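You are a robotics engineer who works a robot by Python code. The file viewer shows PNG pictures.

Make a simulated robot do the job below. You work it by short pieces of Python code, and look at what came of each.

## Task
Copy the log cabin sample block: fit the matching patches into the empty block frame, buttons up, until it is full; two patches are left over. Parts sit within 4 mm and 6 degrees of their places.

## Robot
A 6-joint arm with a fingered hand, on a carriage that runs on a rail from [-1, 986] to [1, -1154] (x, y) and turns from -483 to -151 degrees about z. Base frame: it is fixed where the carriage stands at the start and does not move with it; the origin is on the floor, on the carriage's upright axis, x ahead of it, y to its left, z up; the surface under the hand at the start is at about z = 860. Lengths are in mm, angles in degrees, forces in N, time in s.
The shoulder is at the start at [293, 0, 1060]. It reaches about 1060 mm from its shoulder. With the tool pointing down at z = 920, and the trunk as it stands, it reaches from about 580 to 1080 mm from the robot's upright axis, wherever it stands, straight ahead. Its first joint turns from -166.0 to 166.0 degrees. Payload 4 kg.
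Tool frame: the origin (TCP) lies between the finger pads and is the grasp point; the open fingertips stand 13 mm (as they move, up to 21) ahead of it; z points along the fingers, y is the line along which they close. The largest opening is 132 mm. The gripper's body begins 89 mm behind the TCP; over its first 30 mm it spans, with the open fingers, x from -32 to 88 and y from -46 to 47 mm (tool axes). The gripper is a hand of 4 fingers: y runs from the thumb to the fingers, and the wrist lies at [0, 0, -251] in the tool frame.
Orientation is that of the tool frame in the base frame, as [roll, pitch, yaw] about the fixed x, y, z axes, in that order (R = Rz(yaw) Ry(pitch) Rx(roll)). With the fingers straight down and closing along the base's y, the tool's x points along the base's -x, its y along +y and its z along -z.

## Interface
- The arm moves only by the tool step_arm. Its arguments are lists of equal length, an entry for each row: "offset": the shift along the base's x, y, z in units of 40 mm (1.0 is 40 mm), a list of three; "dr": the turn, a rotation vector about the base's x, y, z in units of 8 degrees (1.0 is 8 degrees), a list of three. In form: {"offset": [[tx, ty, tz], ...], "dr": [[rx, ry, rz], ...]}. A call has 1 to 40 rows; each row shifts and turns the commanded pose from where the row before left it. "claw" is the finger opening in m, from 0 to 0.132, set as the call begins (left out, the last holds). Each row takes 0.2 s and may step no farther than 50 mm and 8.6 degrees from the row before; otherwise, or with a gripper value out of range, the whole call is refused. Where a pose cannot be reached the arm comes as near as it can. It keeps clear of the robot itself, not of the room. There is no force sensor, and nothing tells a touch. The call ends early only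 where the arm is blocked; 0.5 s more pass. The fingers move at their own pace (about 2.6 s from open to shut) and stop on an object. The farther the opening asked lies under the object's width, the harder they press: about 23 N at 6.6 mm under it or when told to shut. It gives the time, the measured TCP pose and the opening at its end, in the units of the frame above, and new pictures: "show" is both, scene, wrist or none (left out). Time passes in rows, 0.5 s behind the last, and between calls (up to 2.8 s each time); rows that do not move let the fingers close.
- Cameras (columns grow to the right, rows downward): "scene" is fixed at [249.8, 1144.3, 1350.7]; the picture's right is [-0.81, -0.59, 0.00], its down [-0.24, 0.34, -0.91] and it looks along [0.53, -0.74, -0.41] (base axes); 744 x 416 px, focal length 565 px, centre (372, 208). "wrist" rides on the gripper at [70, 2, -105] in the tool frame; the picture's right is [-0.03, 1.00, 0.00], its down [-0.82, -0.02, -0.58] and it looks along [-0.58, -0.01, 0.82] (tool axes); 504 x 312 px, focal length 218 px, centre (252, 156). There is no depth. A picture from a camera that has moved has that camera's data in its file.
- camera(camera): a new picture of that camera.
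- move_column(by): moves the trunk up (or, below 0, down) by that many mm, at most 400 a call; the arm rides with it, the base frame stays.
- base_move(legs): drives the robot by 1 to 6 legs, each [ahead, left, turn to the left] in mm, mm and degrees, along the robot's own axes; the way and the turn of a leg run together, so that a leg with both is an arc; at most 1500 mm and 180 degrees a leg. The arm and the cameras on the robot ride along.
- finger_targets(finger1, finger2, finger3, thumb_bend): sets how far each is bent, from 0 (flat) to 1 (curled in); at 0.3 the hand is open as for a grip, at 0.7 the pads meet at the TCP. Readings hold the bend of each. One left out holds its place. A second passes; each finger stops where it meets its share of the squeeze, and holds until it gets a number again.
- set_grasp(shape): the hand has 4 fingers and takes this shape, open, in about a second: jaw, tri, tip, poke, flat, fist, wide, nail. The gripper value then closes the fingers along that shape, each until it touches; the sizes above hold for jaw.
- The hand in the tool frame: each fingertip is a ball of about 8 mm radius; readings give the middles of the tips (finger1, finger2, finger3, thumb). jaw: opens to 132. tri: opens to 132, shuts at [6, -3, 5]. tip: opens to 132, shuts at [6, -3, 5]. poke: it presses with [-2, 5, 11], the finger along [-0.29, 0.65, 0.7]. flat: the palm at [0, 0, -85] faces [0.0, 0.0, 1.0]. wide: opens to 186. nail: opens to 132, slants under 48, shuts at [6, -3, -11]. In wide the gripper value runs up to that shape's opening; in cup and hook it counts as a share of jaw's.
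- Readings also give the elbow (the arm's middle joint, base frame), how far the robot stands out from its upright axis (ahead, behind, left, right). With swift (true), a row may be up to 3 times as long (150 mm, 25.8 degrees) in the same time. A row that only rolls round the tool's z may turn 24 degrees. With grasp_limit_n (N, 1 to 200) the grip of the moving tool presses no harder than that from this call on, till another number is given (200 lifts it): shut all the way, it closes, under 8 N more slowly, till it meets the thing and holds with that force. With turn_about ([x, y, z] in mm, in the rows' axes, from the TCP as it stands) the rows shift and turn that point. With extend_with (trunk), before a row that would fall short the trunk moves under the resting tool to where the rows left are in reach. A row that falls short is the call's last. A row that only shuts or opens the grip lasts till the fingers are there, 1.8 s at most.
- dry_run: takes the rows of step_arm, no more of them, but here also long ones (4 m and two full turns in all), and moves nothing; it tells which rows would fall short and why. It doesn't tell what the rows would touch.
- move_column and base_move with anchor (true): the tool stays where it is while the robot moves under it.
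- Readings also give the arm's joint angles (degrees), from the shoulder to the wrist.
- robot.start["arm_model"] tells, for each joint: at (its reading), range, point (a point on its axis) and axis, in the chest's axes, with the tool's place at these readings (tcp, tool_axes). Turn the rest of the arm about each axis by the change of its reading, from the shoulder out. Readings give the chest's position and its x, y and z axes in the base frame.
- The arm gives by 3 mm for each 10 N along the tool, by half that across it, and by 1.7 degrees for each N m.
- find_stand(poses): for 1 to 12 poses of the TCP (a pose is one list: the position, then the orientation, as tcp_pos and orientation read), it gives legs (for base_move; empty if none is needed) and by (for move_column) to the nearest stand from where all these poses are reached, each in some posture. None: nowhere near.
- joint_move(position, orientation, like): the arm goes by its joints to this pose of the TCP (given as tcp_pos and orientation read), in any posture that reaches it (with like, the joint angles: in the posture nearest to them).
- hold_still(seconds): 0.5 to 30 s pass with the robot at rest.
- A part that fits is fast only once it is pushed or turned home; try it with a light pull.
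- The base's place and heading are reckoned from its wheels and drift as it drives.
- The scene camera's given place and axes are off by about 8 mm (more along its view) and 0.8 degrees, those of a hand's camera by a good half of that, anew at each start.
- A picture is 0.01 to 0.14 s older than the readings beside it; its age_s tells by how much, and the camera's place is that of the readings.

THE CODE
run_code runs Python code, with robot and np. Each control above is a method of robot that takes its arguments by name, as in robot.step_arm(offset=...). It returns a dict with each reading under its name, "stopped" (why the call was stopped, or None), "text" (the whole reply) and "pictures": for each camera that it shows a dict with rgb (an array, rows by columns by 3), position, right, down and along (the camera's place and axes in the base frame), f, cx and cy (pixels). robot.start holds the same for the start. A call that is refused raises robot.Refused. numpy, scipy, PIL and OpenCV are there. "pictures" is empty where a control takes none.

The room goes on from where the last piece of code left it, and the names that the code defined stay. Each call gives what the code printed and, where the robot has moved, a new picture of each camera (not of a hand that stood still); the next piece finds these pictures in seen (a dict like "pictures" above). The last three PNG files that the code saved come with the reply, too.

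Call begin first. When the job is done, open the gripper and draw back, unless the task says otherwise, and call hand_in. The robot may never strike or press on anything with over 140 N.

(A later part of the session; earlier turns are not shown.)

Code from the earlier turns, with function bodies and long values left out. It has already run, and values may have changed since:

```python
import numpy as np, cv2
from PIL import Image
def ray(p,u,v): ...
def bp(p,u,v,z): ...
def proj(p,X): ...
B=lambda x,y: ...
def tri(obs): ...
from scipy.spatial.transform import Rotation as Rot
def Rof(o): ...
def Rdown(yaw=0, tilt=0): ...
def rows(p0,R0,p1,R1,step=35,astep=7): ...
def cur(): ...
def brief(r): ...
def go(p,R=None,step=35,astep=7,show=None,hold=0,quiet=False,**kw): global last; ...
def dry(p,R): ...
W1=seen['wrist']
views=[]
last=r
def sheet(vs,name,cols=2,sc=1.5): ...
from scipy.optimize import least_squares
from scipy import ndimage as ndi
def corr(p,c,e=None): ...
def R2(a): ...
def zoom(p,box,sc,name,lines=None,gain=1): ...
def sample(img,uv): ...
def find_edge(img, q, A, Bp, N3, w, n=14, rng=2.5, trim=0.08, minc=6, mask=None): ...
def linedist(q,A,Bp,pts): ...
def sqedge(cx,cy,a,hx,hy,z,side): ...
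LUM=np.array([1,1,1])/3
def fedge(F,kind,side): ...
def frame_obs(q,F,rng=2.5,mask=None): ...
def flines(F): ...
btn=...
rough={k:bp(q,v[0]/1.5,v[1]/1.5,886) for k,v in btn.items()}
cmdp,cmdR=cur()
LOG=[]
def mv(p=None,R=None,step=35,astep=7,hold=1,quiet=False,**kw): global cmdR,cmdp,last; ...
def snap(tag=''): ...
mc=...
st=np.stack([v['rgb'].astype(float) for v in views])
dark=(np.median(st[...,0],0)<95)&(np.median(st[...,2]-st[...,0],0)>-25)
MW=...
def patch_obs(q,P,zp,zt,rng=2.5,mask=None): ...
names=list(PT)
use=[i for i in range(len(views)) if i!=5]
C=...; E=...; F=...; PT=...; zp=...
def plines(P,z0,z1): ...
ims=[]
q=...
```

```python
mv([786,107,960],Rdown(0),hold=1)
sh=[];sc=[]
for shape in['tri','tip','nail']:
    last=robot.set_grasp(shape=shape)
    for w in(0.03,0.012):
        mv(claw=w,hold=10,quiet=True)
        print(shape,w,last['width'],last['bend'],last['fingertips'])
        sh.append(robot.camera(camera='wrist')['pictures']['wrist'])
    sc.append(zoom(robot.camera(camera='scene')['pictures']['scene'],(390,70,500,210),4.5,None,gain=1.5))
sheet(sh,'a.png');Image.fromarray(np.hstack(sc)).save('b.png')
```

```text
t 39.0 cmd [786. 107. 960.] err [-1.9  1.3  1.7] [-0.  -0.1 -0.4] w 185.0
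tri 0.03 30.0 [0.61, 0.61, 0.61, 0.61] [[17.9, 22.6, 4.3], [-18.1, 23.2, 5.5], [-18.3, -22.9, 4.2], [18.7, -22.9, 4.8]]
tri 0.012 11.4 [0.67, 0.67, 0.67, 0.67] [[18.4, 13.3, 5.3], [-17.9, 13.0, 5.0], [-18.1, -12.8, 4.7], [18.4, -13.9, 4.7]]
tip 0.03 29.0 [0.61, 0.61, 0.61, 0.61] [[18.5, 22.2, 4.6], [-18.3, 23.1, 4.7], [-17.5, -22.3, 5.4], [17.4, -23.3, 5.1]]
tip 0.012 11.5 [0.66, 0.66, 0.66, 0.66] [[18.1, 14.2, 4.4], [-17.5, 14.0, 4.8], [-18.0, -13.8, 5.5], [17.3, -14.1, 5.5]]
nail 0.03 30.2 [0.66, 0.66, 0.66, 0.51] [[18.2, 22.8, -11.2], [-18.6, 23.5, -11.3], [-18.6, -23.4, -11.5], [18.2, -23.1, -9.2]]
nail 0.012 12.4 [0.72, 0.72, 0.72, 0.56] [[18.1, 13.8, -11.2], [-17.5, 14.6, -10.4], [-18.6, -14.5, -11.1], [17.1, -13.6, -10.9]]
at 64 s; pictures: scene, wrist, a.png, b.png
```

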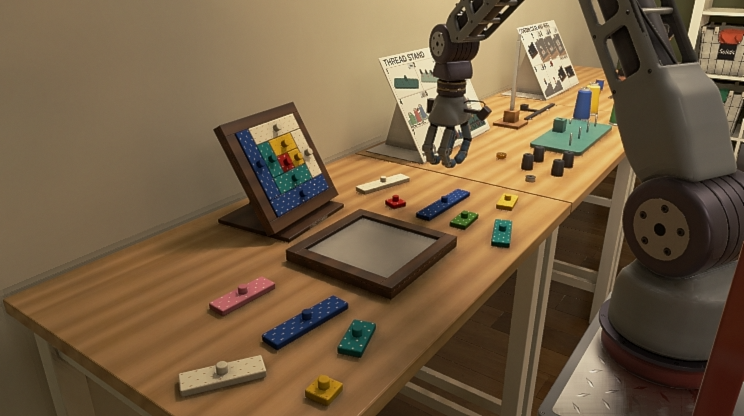

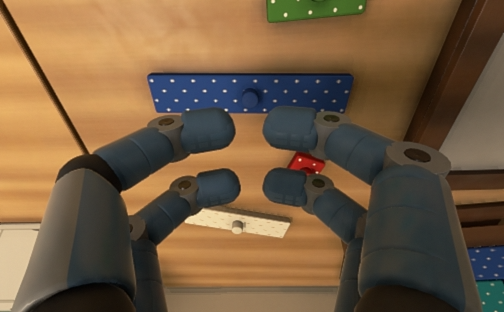

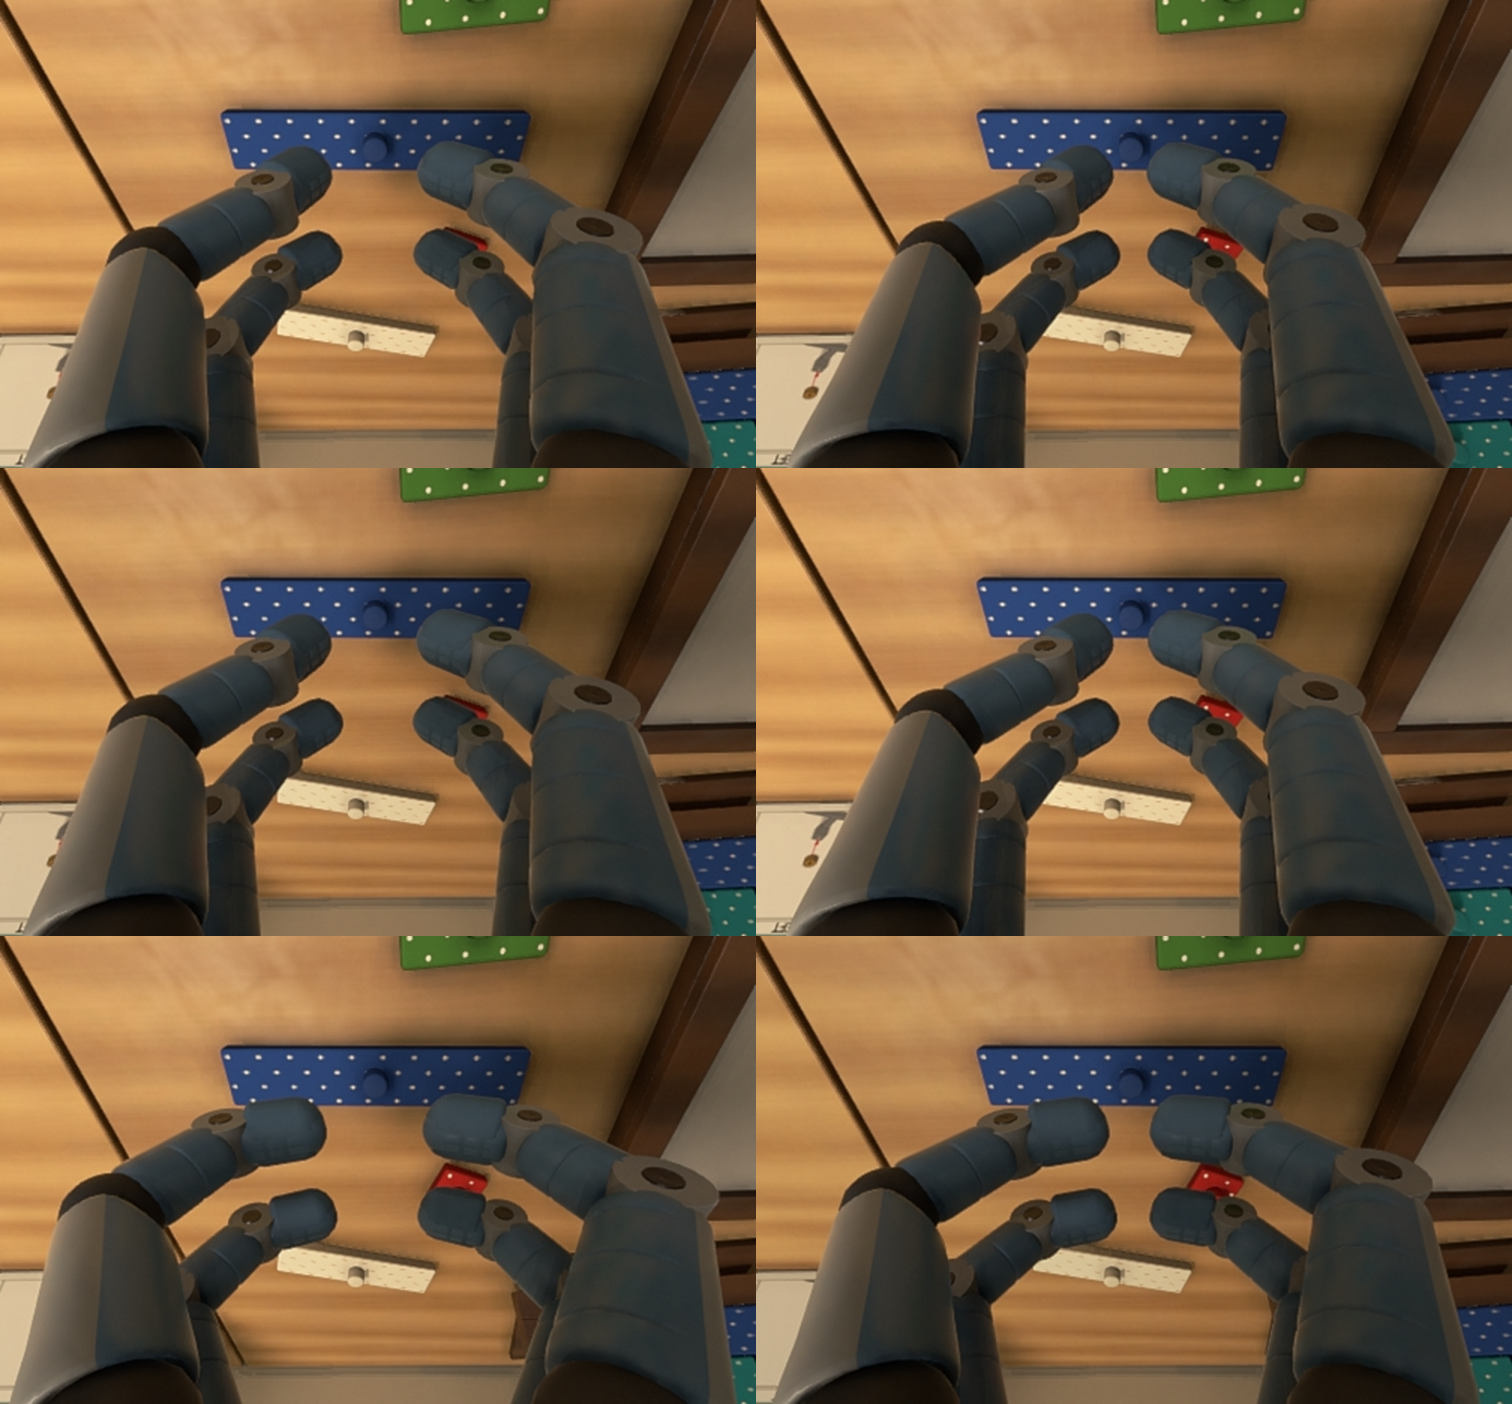

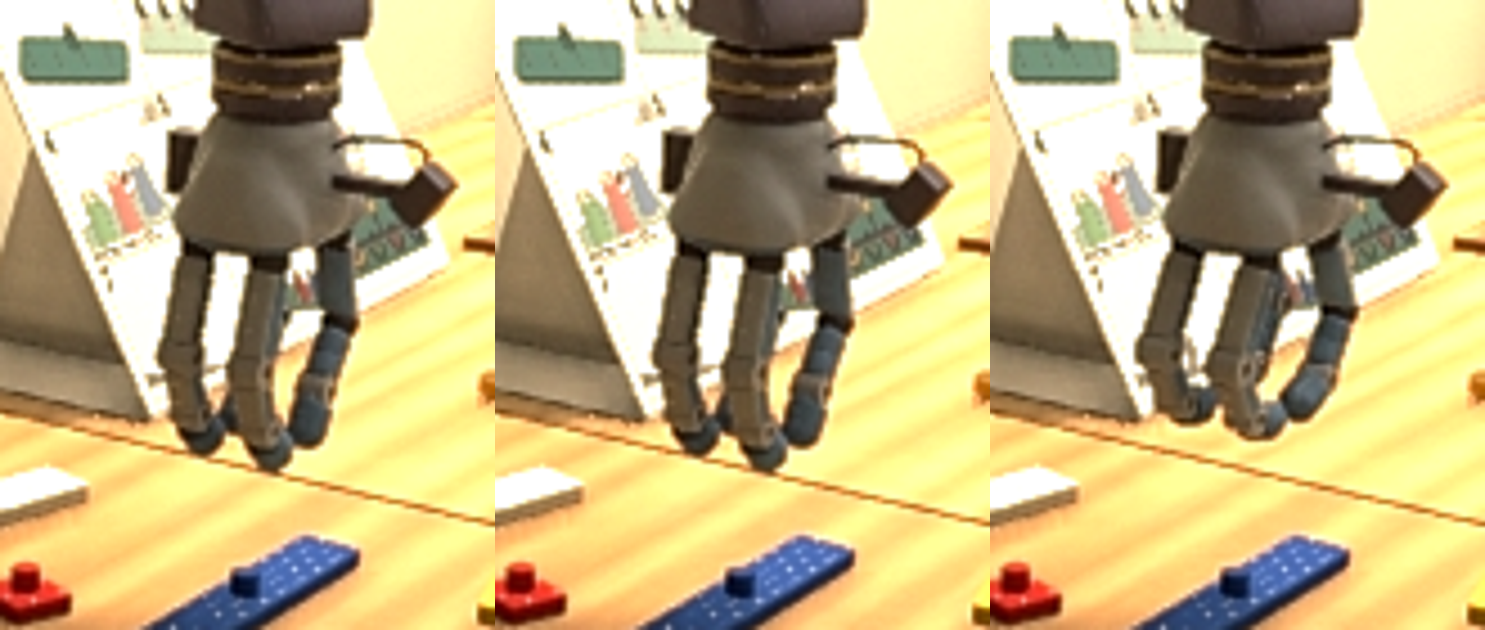

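```python
last=robot.set_grasp(shape='jaw');mv(claw=0.03,hold=8,quiet=True)
sh=[];sc=[]
def ft(**kw):
    global last
    last=robot.finger_targets(**kw);print(kw,'w',last['width'],last['bend'],last['fingertips'],last['stopped'])
for kw in [dict(finger2=0,finger3=0),dict(finger2=0,finger3=0),dict(finger1=0.66,thumb_bend=0.66),dict(finger1=0.6,thumb_bend=0.6)]:
    ft(**kw)
    sh.append(robot.camera(camera='wrist')['pictures']['wrist'])
    sc.append(zoom(robot.camera(camera='scene')['pictures']['scene'],(400,70,500,210),3.8,None,gain=1.5))
sheet(sh,'a.png');Image.fromarray(np.hstack(sc)).save('b.png')
print(last['text'])
```

```text
{'finger2': 0, 'finger3': 0} w 30.7 [0.61, 0.33, 0.33, 0.61] [[18.1, 22.3, 4.5], [-17.6, 68.7, 4.3], [-17.6, -69.2, 3.6], [18.0, -22.5, 6.3]] None
{'finger2': 0, 'finger3': 0} w 30.7 [0.61, 0.06, 0.05, 0.61] [[18.1, 22.3, 4.5], [-18.1, 98.0, -9.4], [-17.6, -98.3, -9.3], [18.0, -22.5, 6.3]] None
{'finger1': 0.66, 'thumb_bend': 0.66} w 12.6 [0.66, 0.0, 0.0, 0.66] [[17.4, 15.0, 5.1], [-18.2, 104.2, -12.3], [-18.7, -104.7, -15.6], [17.9, -12.9, 4.0]] None
{'finger1': 0.6, 'thumb_bend': 0.6} w 31.4 [0.6, 0.0, 0.0, 0.61] [[18.1, 23.7, 4.9], [-18.2, 104.2, -12.3], [-17.4, -104.7, -14.0], [17.3, -22.1, 4.1]] None
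t: 73.3
tcp_pos: [784.3, 108.4, 961.7]
orientation: [180.0, 0.0, 179.6]
width: 31.4
shape: fingers
bend: [0.6, 0.0, 0.0, 0.61]
fingertips: [[18.1, 23.7, 4.9], [-18.2, 104.2, -12.3], [-17.4, -104.7, -14.0], [17.3, -22.1, 4.1]]
joint angles: [28.4, 28.6, 0.0, 99.4, 0.1, 51.9, -118.1]
elbow: [500.6, 258.7, 1412.3]
trunk travel left (down, up): [-375.0, 253.0]
robot x, y, heading: [-1.6, 371.5, 0.2]
stands out: [846.0, 300.0, 842.0, 1758.0]
chest position: [292.5, 374.0, 1058.7]
chest axes: [[1.0, 0.0014, 0.0], [-0.0014, 1.0, 0.0], [0.0, 0.0, 1.0]]
at 73 s; pictures: scene, wrist, a.png, b.png
```

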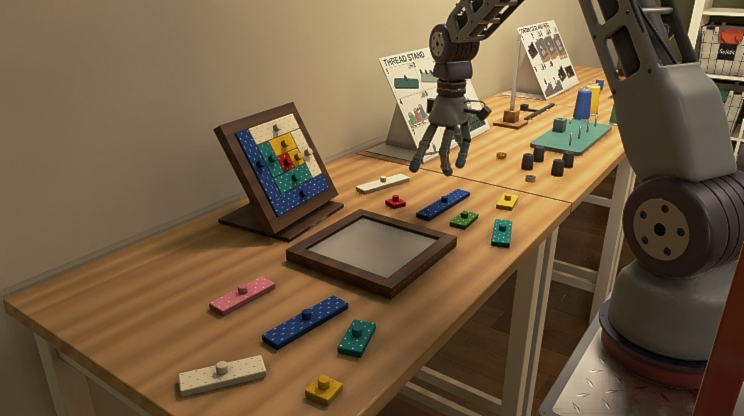

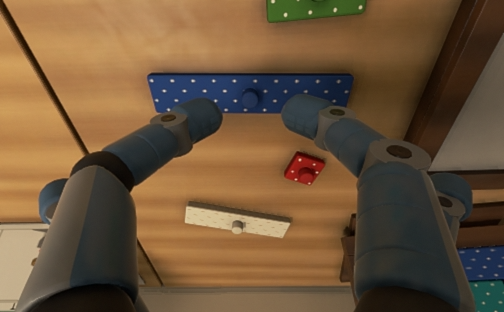

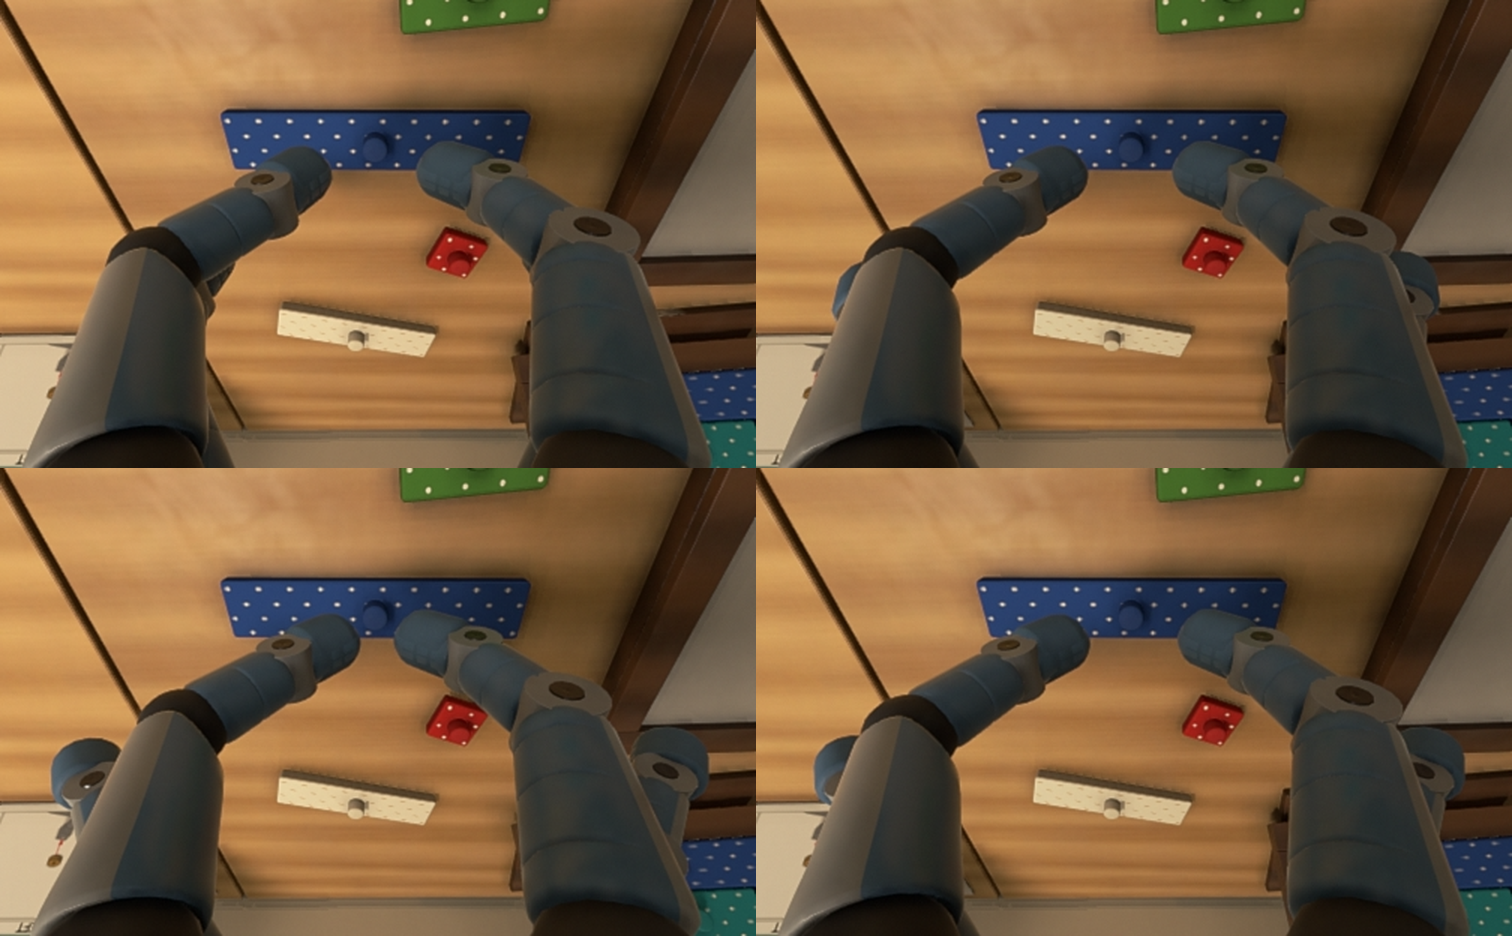

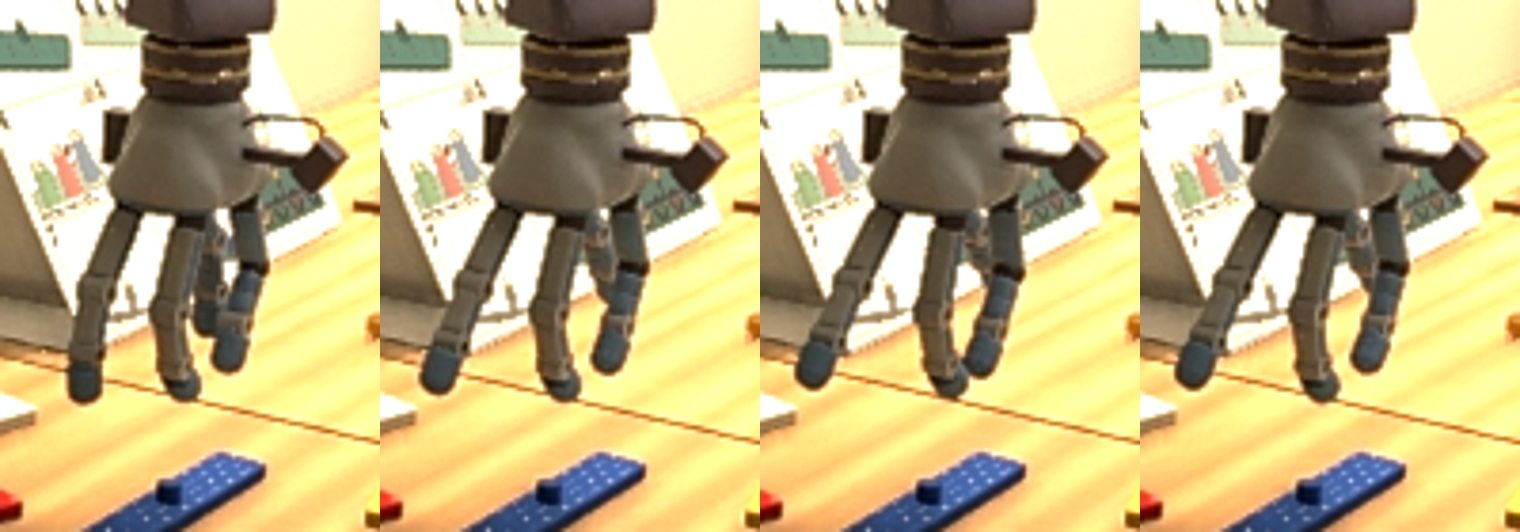

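```python
CELL=36.0;GAP=1.25
NL={'teal2':2,'yel1':1,'cream3':3,'blue4':4,'teal3':3,'yel2':2,'blue5':5,'red':1,'cream4':4}
def half(k): return (CELL-GAP)/2,(NL[k]*CELL-GAP)/2
TH=9.0;ZP=zp;PIN=np.array([18,0,5.])
def tcp_for(pin,yaw): 
    R=Rdown(yaw);return np.array(pin,float)-R.apply(PIN),R
def mvp(pin,yaw,**kw):
    p,R=tcp_for(pin,yaw);return mv(p,R,**kw)
def pin_cmd(): return cmdp+cmdR.apply(PIN)
def look(tag=''):
    return corr(snap(tag),C)
ft(finger1=0.61,thumb_bend=0.61)
k='blue5';P=PT[k]
mvp([P[0],P[1],ZP+40],P[2],hold=3)
q=look('hover')
Rt=Rof(q['ori'])
def circ(c,r,n=None,m=24):
    a=np.linspace(0,2*np.pi,m+1)
    if n is None: u,v=np.array([1,0,0.]),np.array([0,1,0.])
    else:
        n=n/np.linalg.norm(n);u=np.cross(n,[0,1,0.3]);u/=np.linalg.norm(u);v=np.cross(n,u)
    return np.array(c)+r*(np.cos(a)[:,None]*u+np.sin(a)[:,None]*v)
L=plines(P,ZP,ZP-TH)+[circ([P[0],P[1],ZP],8),circ([P[0],P[1],ZP+12],8)]
for t in([18,22.5,5],[18,-22.5,5]):
    c=q['tcp']+Rt.apply(t);L.append(circ(c,8,c-q['position']))
zoom(q,(90,20,420,200),4.6,'a.png',L,1.5);
```

```text
{'finger1': 0.61, 'thumb_bend': 0.61} w 27.7 [0.61, 0.0, 0.0, 0.62] [[17.8, 22.6, 4.6], [-18.2, 104.2, -12.3], [-17.4, -104.7, -14.0], [17.8, -19.6, 4.1]] None
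t 75.3 cmd [804.6 106.4 918.4] err [-1.5 -1.3  1.4] [ 0.1 -0.  -0. ] w 27.7
at 75 s; pictures: scene, wrist, a.png
```

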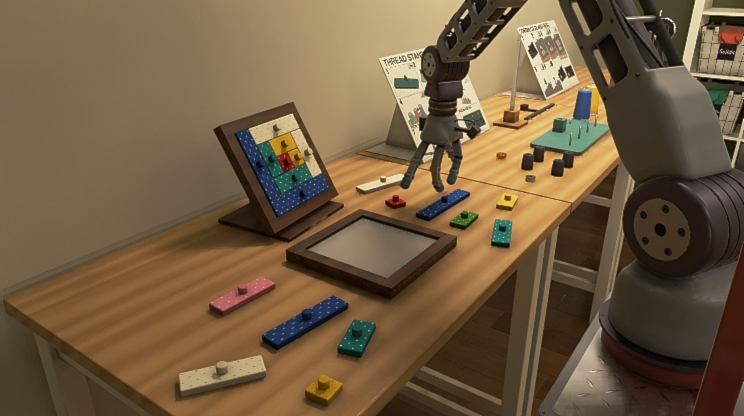

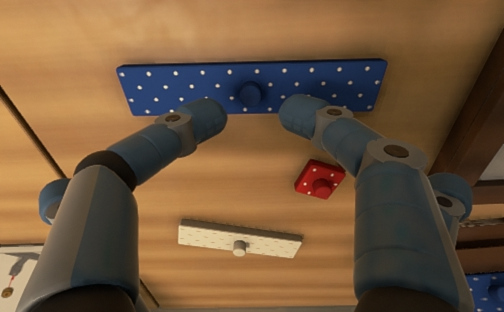

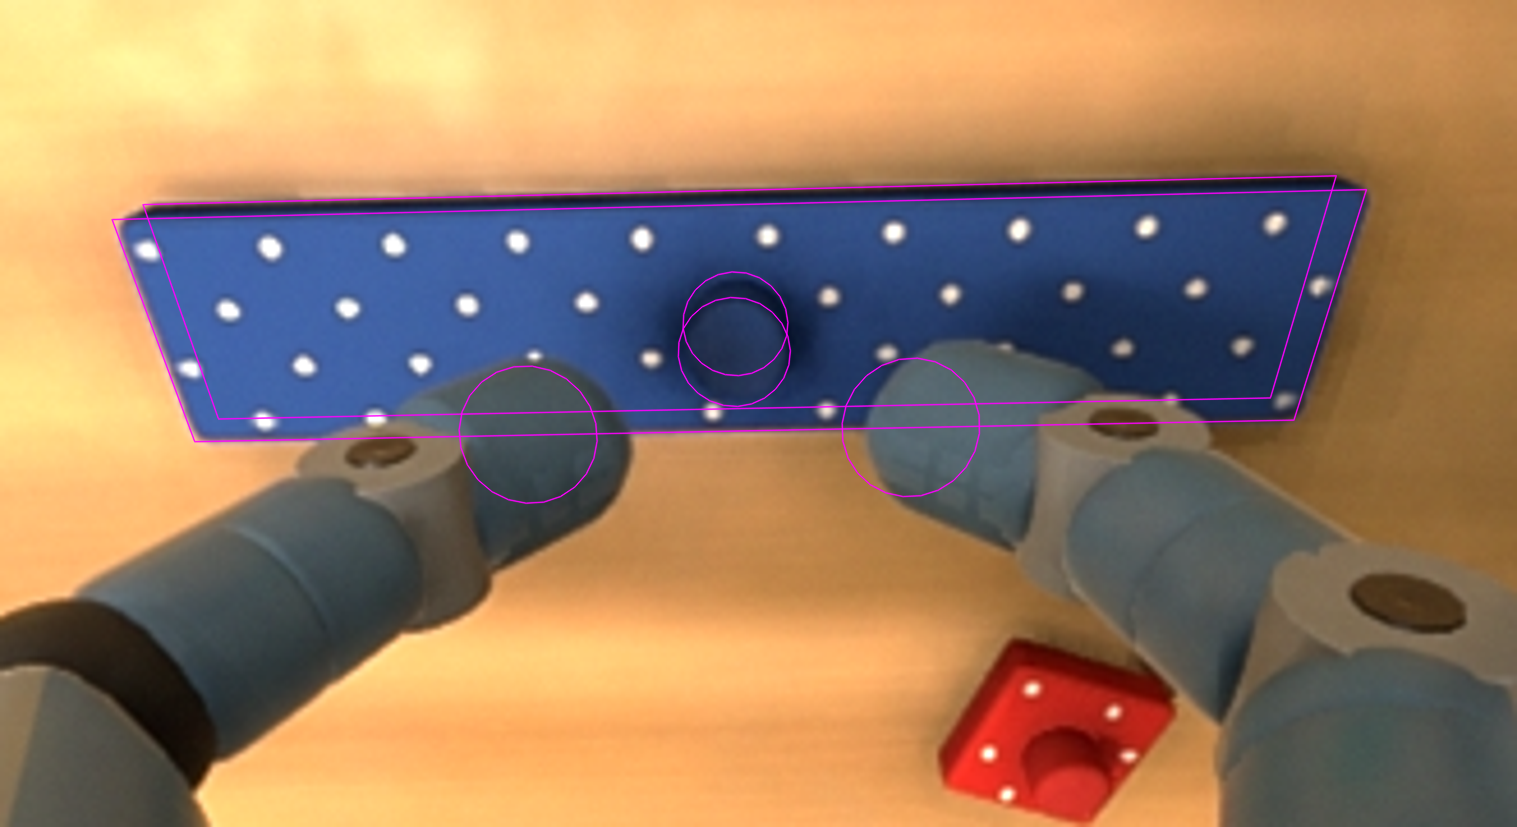

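```python
def poly_mask(polys):
    m=np.zeros((312,504),np.uint8)
    for p in polys: cv2.fillPoly(m,[np.array(p,np.int32)],1)
    return m>0
LP=[(229,105),(219,95),(200,94),(172,105),(150,117),(100,148),(70,158),(36,183),(0,312),(145,312),(145,185),(185,162),(200,145),(229,128)]
RP=[(276,105),(290,91),(305,90),(335,99),(358,109),(385,133),(430,148),(474,178),(490,312),(350,312),(350,175),(318,150),(305,140),(276,128)]
MO=poly_mask([LP,RP,[(x-8,y) for x,y in LP],[(x+8,y) for x,y in LP],[(x-8,y) for x,y in RP],[(x+6,y) for x,y in RP]])
MC=poly_mask([LP,RP,[(x+12,y) for x,y in LP],[(x-14,y) for x,y in RP]])
def dog(q,k):
    im=q['rgb'].astype(float)
    g=im[...,1] if k[:3] in('yel','cre') else im.mean(2)
    s=ndi.gaussian_filter(g,1.1)-ndi.gaussian_filter(g,2.6)
    return -s if k[:3] in('yel','cre') else s
def peaks(q,k,thr=None):
    s=dog(q,k);thr=thr or (2.0 if k[:3] in('yel','cre') else 6)
    ys,xs=np.nonzero((s==ndi.maximum_filter(s,5))&(s>thr));out=[]
    for y,x in zip(ys,xs):
        if not(2<x<501 and 2<y<309):continue
        gx=(s[y,x+1]-s[y,x-1])/2;gy=(s[y+1,x]-s[y-1,x])/2
        H=np.array([[s[y,x+1]-2*s[y,x]+s[y,x-1],0],[0,s[y+1,x]-2*s[y,x]+s[y-1,x]]]);H[0,1]=H[1,0]=(s[y+1,x+1]-s[y+1,x-1]-s[y-1,x+1]+s[y-1,x-1])/4
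        ev=np.linalg.eigvalsh(-H)
        if ev[0]<0.25*ev[1]:continue
        d=-np.linalg.solve(H,[gx,gy]);out.append([x+.5+d[0],y+.5+d[1]])
    return np.array(out).reshape(-1,2)
# pose = [x,y,z_top,rx,ry,yaw]
def poseR(T): return Rot.from_euler('xyz',T[3:6],degrees=True).as_matrix()
def pw(T,L): return np.asarray(L,float)@poseR(T).T+T[:3]
def ledge(k,kind,sd):
    hx,hy=half(k);return sqedge(0,0,0,hx,hy,0 if kind=='t' else -TH,sd)
def pedge(T,k,kind,sd):
    A,Bp,N=ledge(k,kind,sd);return pw(T,A),pw(T,Bp),poseR(T)@N
DOTS={}
def pobs(q,T,k,rng,mask,near_top=False):
    img=q['rgb'].astype(float);obs=[]
    for sd in range(4):
        A,Bp,N=pedge(T,k,'t',sd);dd=(q['position']-A)@N;Ln=np.linalg.norm(A-Bp);n=int(max(8,Ln/4))
        if dd<0: obs.append(('t',sd,find_edge(img,q,A,Bp,N,None,n=n,rng=rng,trim=4/Ln,mask=mask)))
        elif dd>12:
            if k[:3] in('yel','cre'): obs.append(('t',sd,find_edge(img,q,A,Bp,N,-LUM,n=n,rng=min(rng,2),trim=4/Ln,mask=mask)))
            else:
                A,Bp,N=pedge(T,k,'b',sd)
                if N[1]<0.4: obs.append(('b',sd,find_edge(img,q,A,Bp,N,None,n=n,rng=rng,trim=4/Ln,mask=mask)))
    return [o for o in obs if len(o[2])>1]
def fitpatch(q,k,T0,sig=(5,5,3,1,1,5),mask=None,rngs=(5,3,1.5),edges=True,ew=0.6,verbose=False):
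    T=np.array(T0,float);pk=peaks(q,k) if k in DOTS else None
    for rng in rngs:
        ob=pobs(q,T,k,rng,mask) if edges else [];dl=np.zeros((0,3));du=np.zeros((0,2))
        if pk is not None and len(pk):
            uv=proj(q,pw(T,DOTS[k]));D=np.linalg.norm(uv[:,None]-pk[None],axis=2);j=D.argmin(1);ok=D.min(1)<rng*1.2
            if mask is not None: ok&=~mask[pk[j,1].astype(int),pk[j,0].astype(int)]
            dl=DOTS[k][ok];du=pk[j[ok]]
        def res(x):
            o=[linedist(q,*pedge(x,k,kd,sd)[:2],pts)/ew for kd,sd,pts in ob]
            if len(dl): o.append(((proj(q,pw(x,dl))-du)/0.15).ravel())
            return np.concatenate(o+[(x-T0)/sig])
        so=least_squares(res,T,loss='soft_l1');T=so.x
    info=dict(nd=len(dl),rd=round(float(np.sqrt(np.mean((proj(q,pw(T,dl))-du)**2))),2) if len(dl) else None,e=[(kd+str(sd),len(pts),round(float(np.median(linedist(q,*pedge(T,k,kd,sd)[:2],pts))),2)) for kd,sd,pts in ob])
    if verbose: print(k,T.round(2),info)
    return T,info
def T_of(k): P=PT[k];return np.array([P[0],P[1],ZP,0,0,P[2]])
def tlines(T,k):
    L=[pedge(T,k,kd,sd)[:2] for kd in'tb' for sd in range(4)]+[pw(T,circ([0,0,12],8))]
    if k in DOTS: L+=[pw(T,circ(d,1.8,m=8)) for d in DOTS[k]]
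    return L
def mapdots(q,k,T):
    pk=peaks(q,k);L=np.array([(bp(q,u,v,T[2])-T[:3])@poseR(T) for u,v in pk]);hx,hy=half(k)
    ok=(abs(L[:,0])<hx-1.2)&(abs(L[:,1])<hy-1.2)&(np.hypot(L[:,0]-2,L[:,1])>11.5)
    return L[ok]
TT={};ims=[];DD={}
for k,(i,o,cs) in mc.items():
    q=corr(views[i],C,E[i]);TT[k],inf=fitpatch(q,k,T_of(k),sig=(3,3,.05,.05,.05,3),mask=MW,rngs=(3,2,1.5),verbose=True)
    DD[k]=mapdots(q,k,TT[k])
DOTS.update(DD)
for k,(i,o,cs) in mc.items():
    q=corr(views[i],C,E[i]);u=proj(q,TT[k][:3]).astype(int);print(k,len(DOTS[k]))
    ims.append(zoom(q,(u[0]-110,u[1]-50,u[0]+110,u[1]+50),3.4,None,tlines(TT[k],k),1.4))
ims.append(ims[0]*0)
Image.fromarray(np.vstack([np.hstack(ims[i:i+2]) for i in range(0,10,2)])).save('a.png')
```

```text
teal2 [649.59 609.02 873.44   0.     0.    18.32] {'nd': 0, 'rd': None, 'e': [('t0', 15, -0.07), ('t1', 8, -0.28), ('b2', 17, -0.04), ('t3', 8, -0.23)]}
yel1 [618.24 719.34 873.44  -0.    -0.     5.5 ] {'nd': 0, 'rd': None, 'e': [('t0', 8, -0.04), ('t1', 8, 0.07), ('t2', 8, -0.02), ('t3', 8, 0.06)]}
cream3 [742.88 775.17 873.46   0.01  -0.01 -33.3 ] {'nd': 0, 'rd': None, 'e': [('t0', 26, 0.16), ('t1', 8, 0.39), ('t2', 26, 0.13), ('t3', 8, 0.23)]}
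blue4 [735.09 620.39 873.44   0.     0.    -6.73] {'nd': 0, 'rd': None, 'e': [('t0', 30, -0.05), ('t1', 7, 0.02), ('b2', 35, -0.04), ('t3', 8, 0.04)]}
teal3 [621.91 168.69 873.44   0.     0.    20.31] {'nd': 0, 'rd': None, 'e': [('t0', 22, -0.08), ('t1', 8, -0.09), ('b2', 26, -0.04), ('t3', 7, -0.05)]}
yel2 [677.08  13.07 873.44  -0.     0.    11.16] {'nd': 0, 'rd': None, 'e': [('t0', 17, -0.06), ('t2', 17, -0.04), ('t3', 8, 0.03)]}
blue5 [786.57 106.98 873.43  -0.     0.    -1.87] {'nd': 0, 'rd': None, 'e': [('t0', 40, -0.07), ('t1', 8, -0.15), ('b2', 44, -0.08), ('t3', 8, -0.13)]}
red [876.39 165.71 873.44  -0.     0.   -22.48] {'nd': 0, 'rd': None, 'e': [('t0', 7, -0.15), ('t1', 6, 0.01), ('b2', 8, -0.07), ('b3', 8, 0.01)]}
cream4 [966.62  83.13 873.45  -0.    -0.01 -15.4 ] {'nd': 0, 'rd': None, 'e': [('t0', 35, 0.17), ('t1', 8, 0.1), ('t2', 35, 0.13), ('t3', 8, 0.06)]}
teal2 15
yel1 7
cream3 21
blue4 30
teal3 23
yel2 14
blue5 38
red 6
cream4 30
at 75 s; pictures: a.png
```

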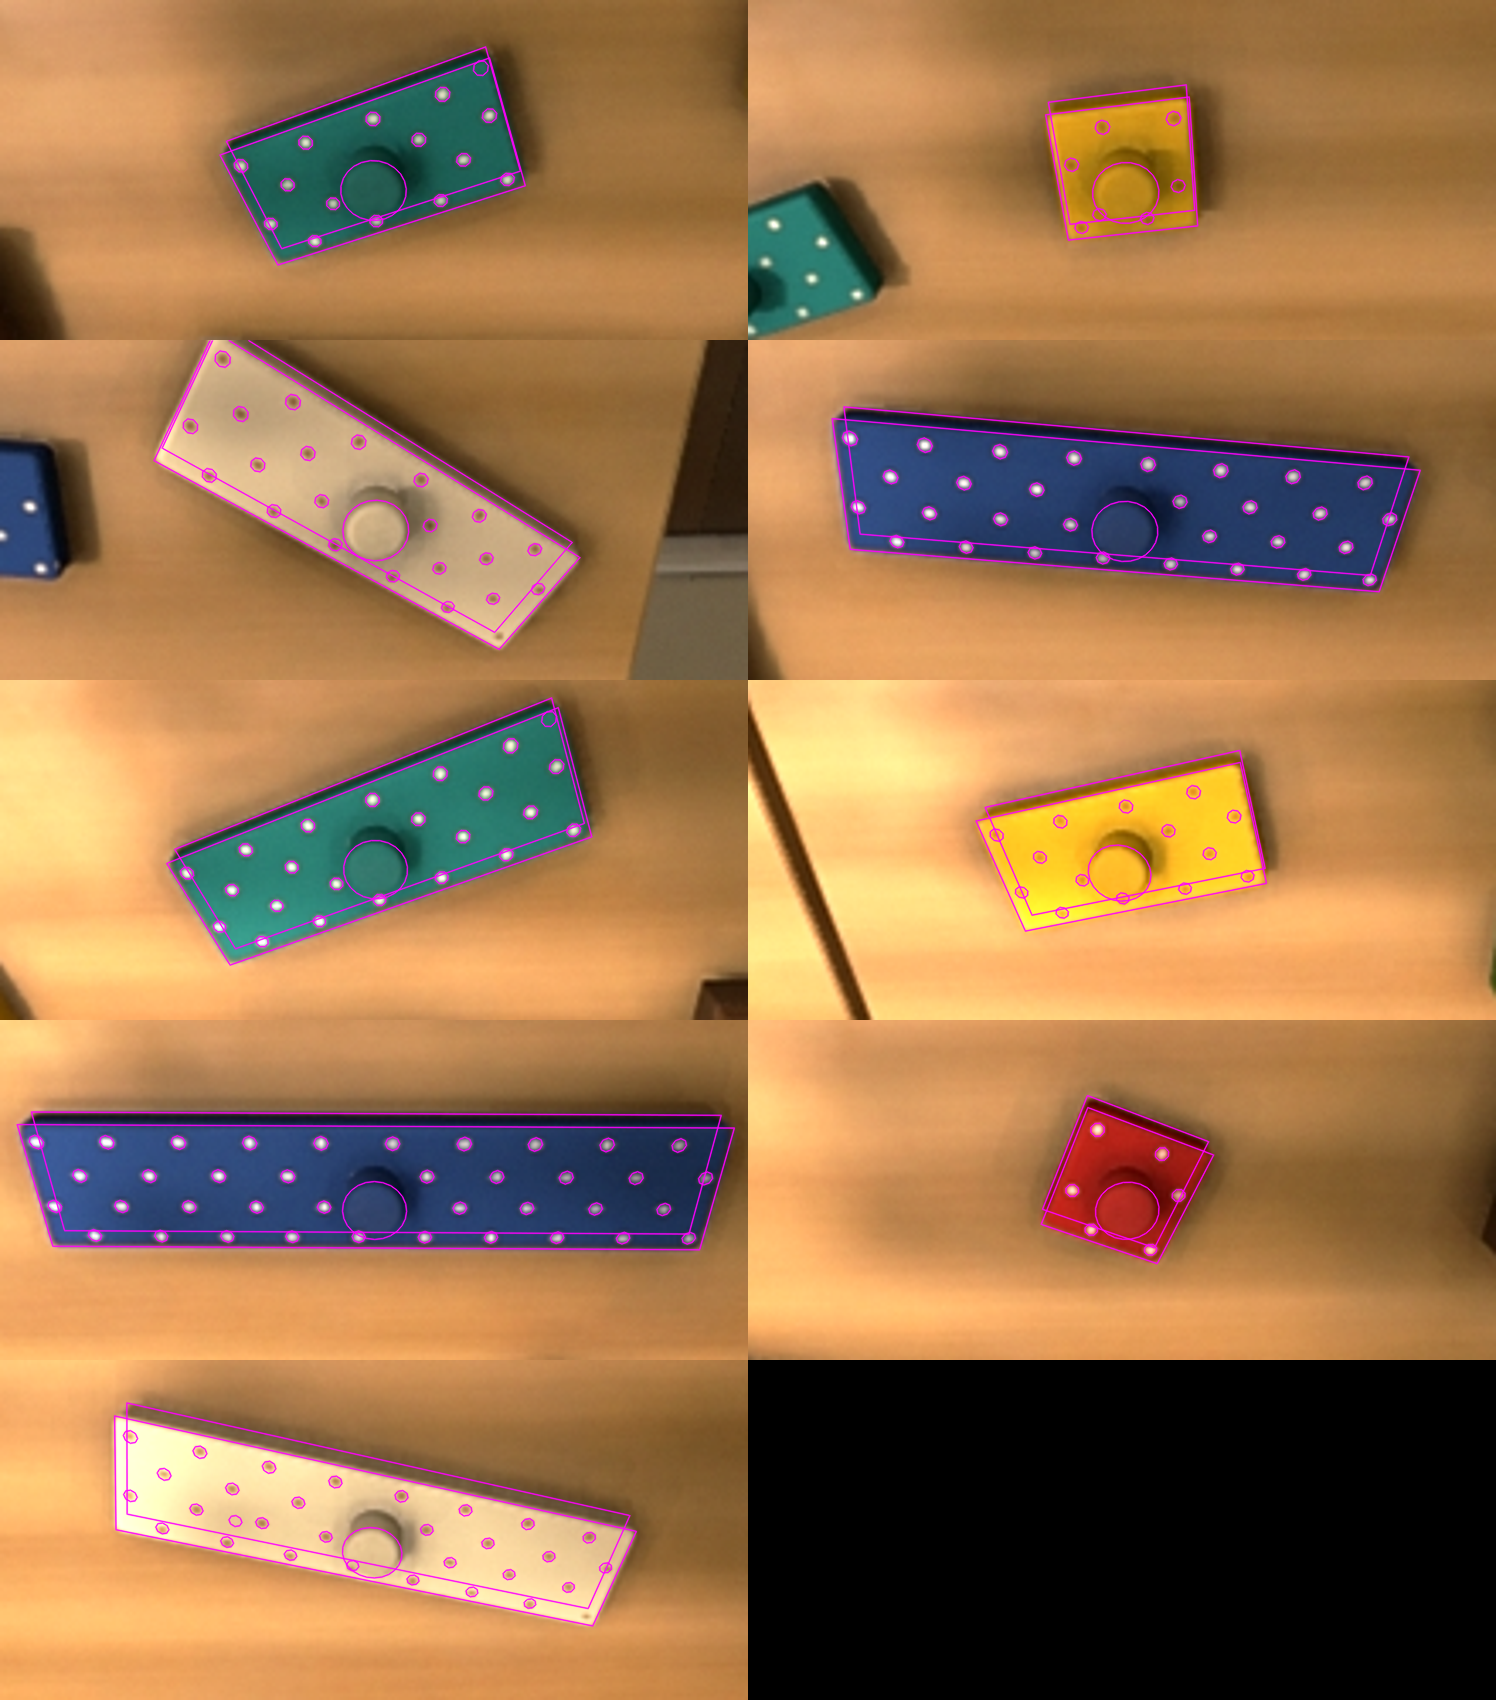

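```python
for k in('teal2','teal3'):
    hx,hy=half(k);D=DOTS[k];DOTS[k]=D[~((D[:,0]<-12)&(D[:,1]>hy-5))];print(k,len(D),len(DOTS[k]))
q=corr(views[18],C,E[18]);uv=proj(q,pw(TT['cream4'],DOTS['cream4']));print(DOTS['cream4'].round(1).tolist())
# camera in the tool frame
def Mof(q): return np.stack([q['right'],q['down'],q['along']],1)
ps=[];Rs=[]
for v in views:
    q=corr(v,C);Rt=Rof(v['ori']);ps.append(Rt.inv().apply(q['position']-v['tcp']));Rs.append((Rt.inv()*Rot.from_matrix(Mof(q))).as_rotvec())
CP=np.median(ps,0);CR=Rot.from_rotvec(Rs).mean();print(CP,np.std(ps,0))
def toolof(q):
    Rt=Rot.from_matrix(Mof(q))*CR.inv();return q['position']-Rt.apply(CP),Rt
def intool(q,T):
    p,Rt=toolof(q);Rr=(Rt*Rdown(0).inv())
    # patch relative to the pinch point, in axes that are the base's when yaw is 0
    d=Rr.inv().apply(T[:3]-(p+Rt.apply(PIN)));a=(Rr.inv()*Rot.from_matrix(poseR(T))).as_euler('xyz',degrees=True)
    return np.r_[d,a]
def fromtool(q,H):
    p,Rt=toolof(q);Rr=(Rt*Rdown(0).inv())
    return np.r_[p+Rt.apply(PIN)+Rr.apply(H[:3]),(Rr*Rot.from_euler('xyz',H[3:],degrees=True)).as_euler('xyz',degrees=True)]
k='blue5'
def rep(k,mask=MO,T0=None):
    q=look(k);T,inf=fitpatch(q,k,TT[k] if T0 is None else T0,mask=mask);H=intool(q,T)
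    print('  pin cmd',pin_cmd().round(1),'T',T.round(2),'rel',H.round(2),'cmd+rel',(pin_cmd()+H[:3]).round(2),inf['nd'],inf['rd'],last['bend'])
    return q,T,H
q,T,H=rep(k)
for dz in(30,22,18,16,15,14):
    mvp([TT[k][0]+1,TT[k][1]-2,ZP+dz],TT[k][5],hold=2);q,T,H=rep(k)
zoom(q,(70,20,440,200),4.1,'a.png',tlines(T,k),1.5);
```

```text
teal2 15 14
teal3 23 22
[[-12.4, -67.4, 0.0], [-12.4, -49.6, 0.0], [-12.4, -31.3, 0.0], [-3.5, -58.6, 0.0], [-12.3, -13.4, 0.0], [-3.5, -40.4, 0.0], [5.3, -67.4, -0.0], [-12.4, 4.8, 0.0], [-3.6, -22.3, 0.0], [5.3, -49.6, -0.0], [-12.3, 23.0, 0.0], [6.4, -38.7, -0.0], [5.3, -31.4, -0.0], [-12.3, 41.1, 0.0], [13.8, -58.6, -0.0], [-3.7, 14.0, 0.0], [5.4, -13.3, -0.0], [-12.2, 59.2, 0.0], [13.9, -40.5, -0.0], [-3.5, 31.9, 0.0], [14.0, -22.3, -0.0], [-3.4, 50.2, 0.0], [5.4, 23.0, -0.0], [13.2, -4.3, -0.0], [-3.7, 67.5, 0.0], [5.3, 40.9, -0.0], [14.0, 13.9, -0.0], [5.5, 59.3, -0.0], [14.0, 31.9, -0.0], [13.9, 50.0, -0.0]]
[  69.45810817    3.81213957 -104.73703608] [0.76579266 1.07557237 0.64451969]
  pin cmd [786.6 107.  913.4] T [786.23 107.69 874.39   0.01  -0.5   -1.87] rel [ -0.58   0.57 -40.43  -0.09  -0.41   0.01] cmd+rel [785.99 107.55 873.01] 27 0.11 [0.61, 0.0, 0.0, 0.62]
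t 76.0 cmd [805.6 104.4 908.4] err [-1.4 -0.8  0.9] [ 0.1  -0.   -0.03] w 27.7
  pin cmd [787.6 105.  903.4] T [786.61 107.15 873.89  -0.14  -0.4   -1.78] rel [ -1.39   1.64 -30.16  -0.12  -0.4    0.03] cmd+rel [786.18 106.62 873.28] 25 0.12 [0.61, 0.0, 0.0, 0.62]
t 76.7 cmd [805.6 104.4 900.4] err [-1.   0.7  1.2] [ 0.1  -0.   -0.03] w 27.7
  pin cmd [787.6 105.  895.4] T [784.58 108.22 873.24  -0.04  -0.44  -1.85] rel [ -1.47   1.75 -21.99  -0.11  -0.46   0.02] cmd+rel [786.1  106.73 873.45] 23 0.12 [0.61, 0.0, 0.0, 0.62]
t 77.4 cmd [805.6 104.4 896.4] err [-1.   0.6  0.4] [ 0.1  -0.   -0.03] w 27.7
  pin cmd [787.6 105.  891.4] T [785.57 108.09 874.66  -0.02  -0.56  -1.84] rel [ -1.99   2.52 -17.78  -0.12  -0.46   0.02] cmd+rel [785.58 107.5  873.66] 22 0.12 [0.61, 0.0, 0.0, 0.62]
t 78.1 cmd [805.6 104.4 894.4] err [-0.6  0.   0.6] [ 0.1  -0.   -0.03] w 27.7
  pin cmd [787.6 105.  889.4] T [783.81 107.66 874.92   0.02  -0.45  -1.88] rel [ -1.83   2.46 -15.43  -0.12  -0.45   0.03] cmd+rel [785.73 107.44 874.01] 21 0.1 [0.61, 0.0, 0.0, 0.62]
t 78.8 cmd [805.6 104.4 893.4] err [-0.9 -0.4 -0.5] [ 0.1  -0.   -0.03] w 27.7
  pin cmd [787.6 105.  888.4] T [785.21 107.78 874.69   0.02  -0.46  -1.85] rel [ -1.83   2.45 -14.4   -0.12  -0.41   0.03] cmd+rel [785.74 107.43 874.04] 21 0.12 [0.61, 0.0, 0.0, 0.62]
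t 79.5 cmd [805.6 104.4 892.4] err [-0.6 -0.4  0.8] [ 0.1  -0.   -0.03] w 27.7
  pin cmd [787.6 105.  887.4] T [786.33 107.35 874.44   0.02  -0.5   -1.83] rel [ -1.77   2.42 -13.37  -0.12  -0.43   0.03] cmd+rel [785.8  107.4  874.07] 20 0.14 [0.61, 0.0, 0.0, 0.62]
at 80 s; pictures: scene, wrist, a.png
```

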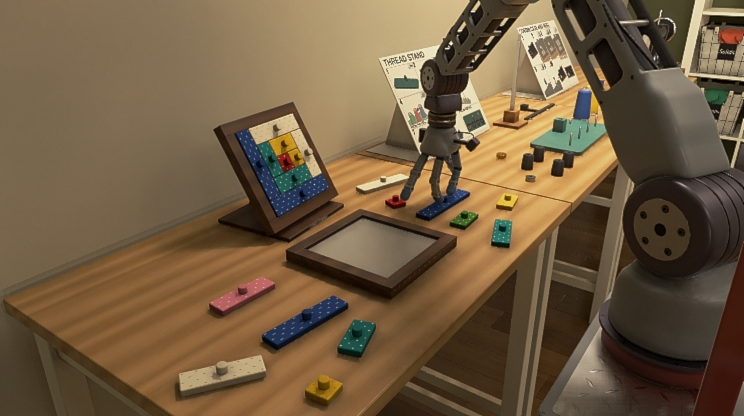

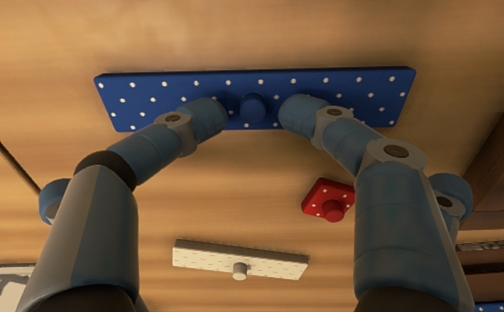

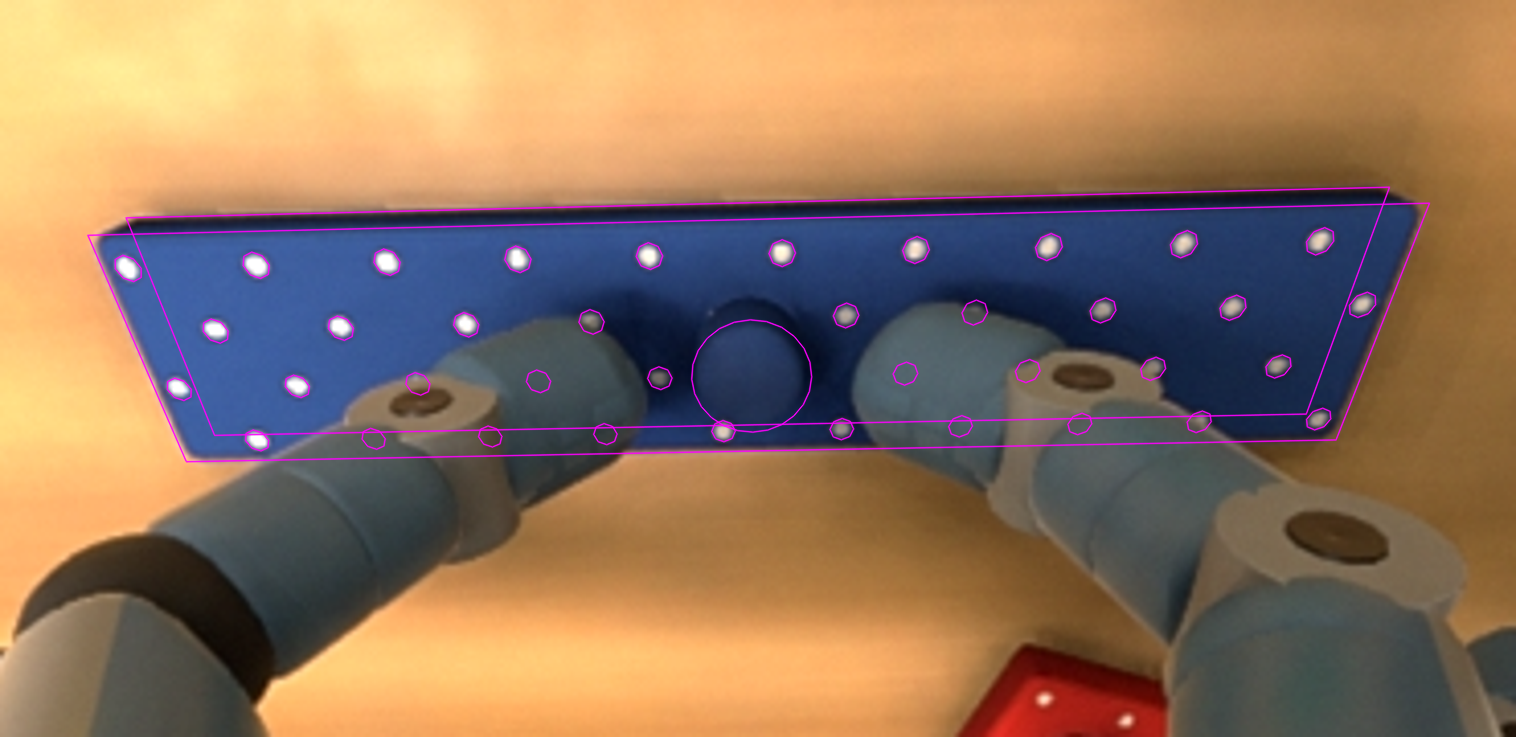

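```python
prev=H[2];qs=[q]
for dz in(13,12,11,10,9,8,7,6):
    mvp([TT[k][0]+0.5,TT[k][1]-2,ZP+dz],TT[k][5],hold=2,quiet=True);q,T,H=rep(k);qs.append(q)
    a=qs[0]['rgb'].astype(np.float32).mean(2);b=q['rgb'].astype(np.float32).mean(2)
    shf=[np.round(cv2.phaseCorrelate(a[y0:y1,x0:x1].copy(),b[y0:y1,x0:x1].copy())[0],2) for x0,y0,x1,y1 in[(160,110,188,128),(320,105,348,121)]]
    print('     step',round(H[2]-prev,2),shf,last['fingertips'][0],last['fingertips'][3])
    if H[2]-prev<0.6:break
    prev=H[2]
zoom(q,(150,60,360,160),7,'a.png',None,1.7);
```

```text
pin cmd [787.1 105.  886.4] T [785.42 106.83 874.86  -0.06  -0.5   -1.95] rel [ -0.96   3.05 -12.34  -0.14  -0.44   0.02] cmd+rel [786.11 108.03 874.1 ] 19 0.13 [0.61, 0.0, 0.0, 0.62]
     step 1.03 [array([-0.03, -0.2 ]), array([-0.06, -0.11])] [17.8, 22.6, 4.6] [17.8, -19.6, 4.1]
  pin cmd [787.1 105.  885.4] T [785.33 106.75 873.94  -0.08  -0.37  -1.87] rel [ -1.04   3.09 -10.92  -0.12  -0.36   0.03] cmd+rel [786.03 108.07 874.52] 20 0.13 [0.61, 0.0, 0.0, 0.62]
     step 1.42 [array([-0.11, -0.14]), array([-0.  , -0.01])] [17.8, 22.6, 4.6] [17.8, -19.6, 4.1]
  pin cmd [787.1 105.  884.4] T [784.65 106.85 875.17  -0.    -0.4   -1.87] rel [-1.04  3.07 -9.84 -0.1  -0.34  0.03] cmd+rel [786.02 108.05 874.6 ] 19 0.12 [0.61, 0.0, 0.0, 0.62]
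     step 1.08 [array([-0.03, -0.16]), array([-0.06, -0.07])] [17.8, 22.6, 4.6] [17.8, -19.6, 4.1]
  pin cmd [787.1 105.  883.4] T [785.61 107.39 873.66   0.04  -0.51  -1.9 ] rel [-1.04  3.08 -8.82 -0.14 -0.37  0.02] cmd+rel [786.03 108.06 874.63] 18 0.12 [0.61, 0.0, 0.0, 0.62]
     step 1.03 [array([-0.01, -0.09]), array([-0.  ,  0.08])] [17.8, 22.6, 4.6] [17.8, -19.6, 4.1]
  pin cmd [787.1 105.  882.4] T [785.15 107.96 874.69  -0.09  -0.44  -1.77] rel [-1.06  3.07 -7.78 -0.1  -0.41  0.04] cmd+rel [786.01 108.05 874.66] 18 0.13 [0.61, 0.0, 0.0, 0.62]
     step 1.03 [array([-0.03, -0.17]), array([ 0.01, -0.02])] [17.8, 22.6, 4.6] [17.8, -19.6, 4.1]
  pin cmd [787.1 105.  881.4] T [786.95 107.28 874.45   0.06  -0.33  -1.88] rel [-1.09  2.99 -7.19 -0.15 -0.34  0.03] cmd+rel [785.98 107.96 874.25] 18 0.13 [0.61, 0.0, 0.0, 0.62]
     step 0.59 [array([-0.05, -0.05]), array([0.06, 0.11])] [17.8, 22.6, 4.6] [17.8, -19.6, 4.1]
at 84 s; pictures: scene, wrist, a.png
```

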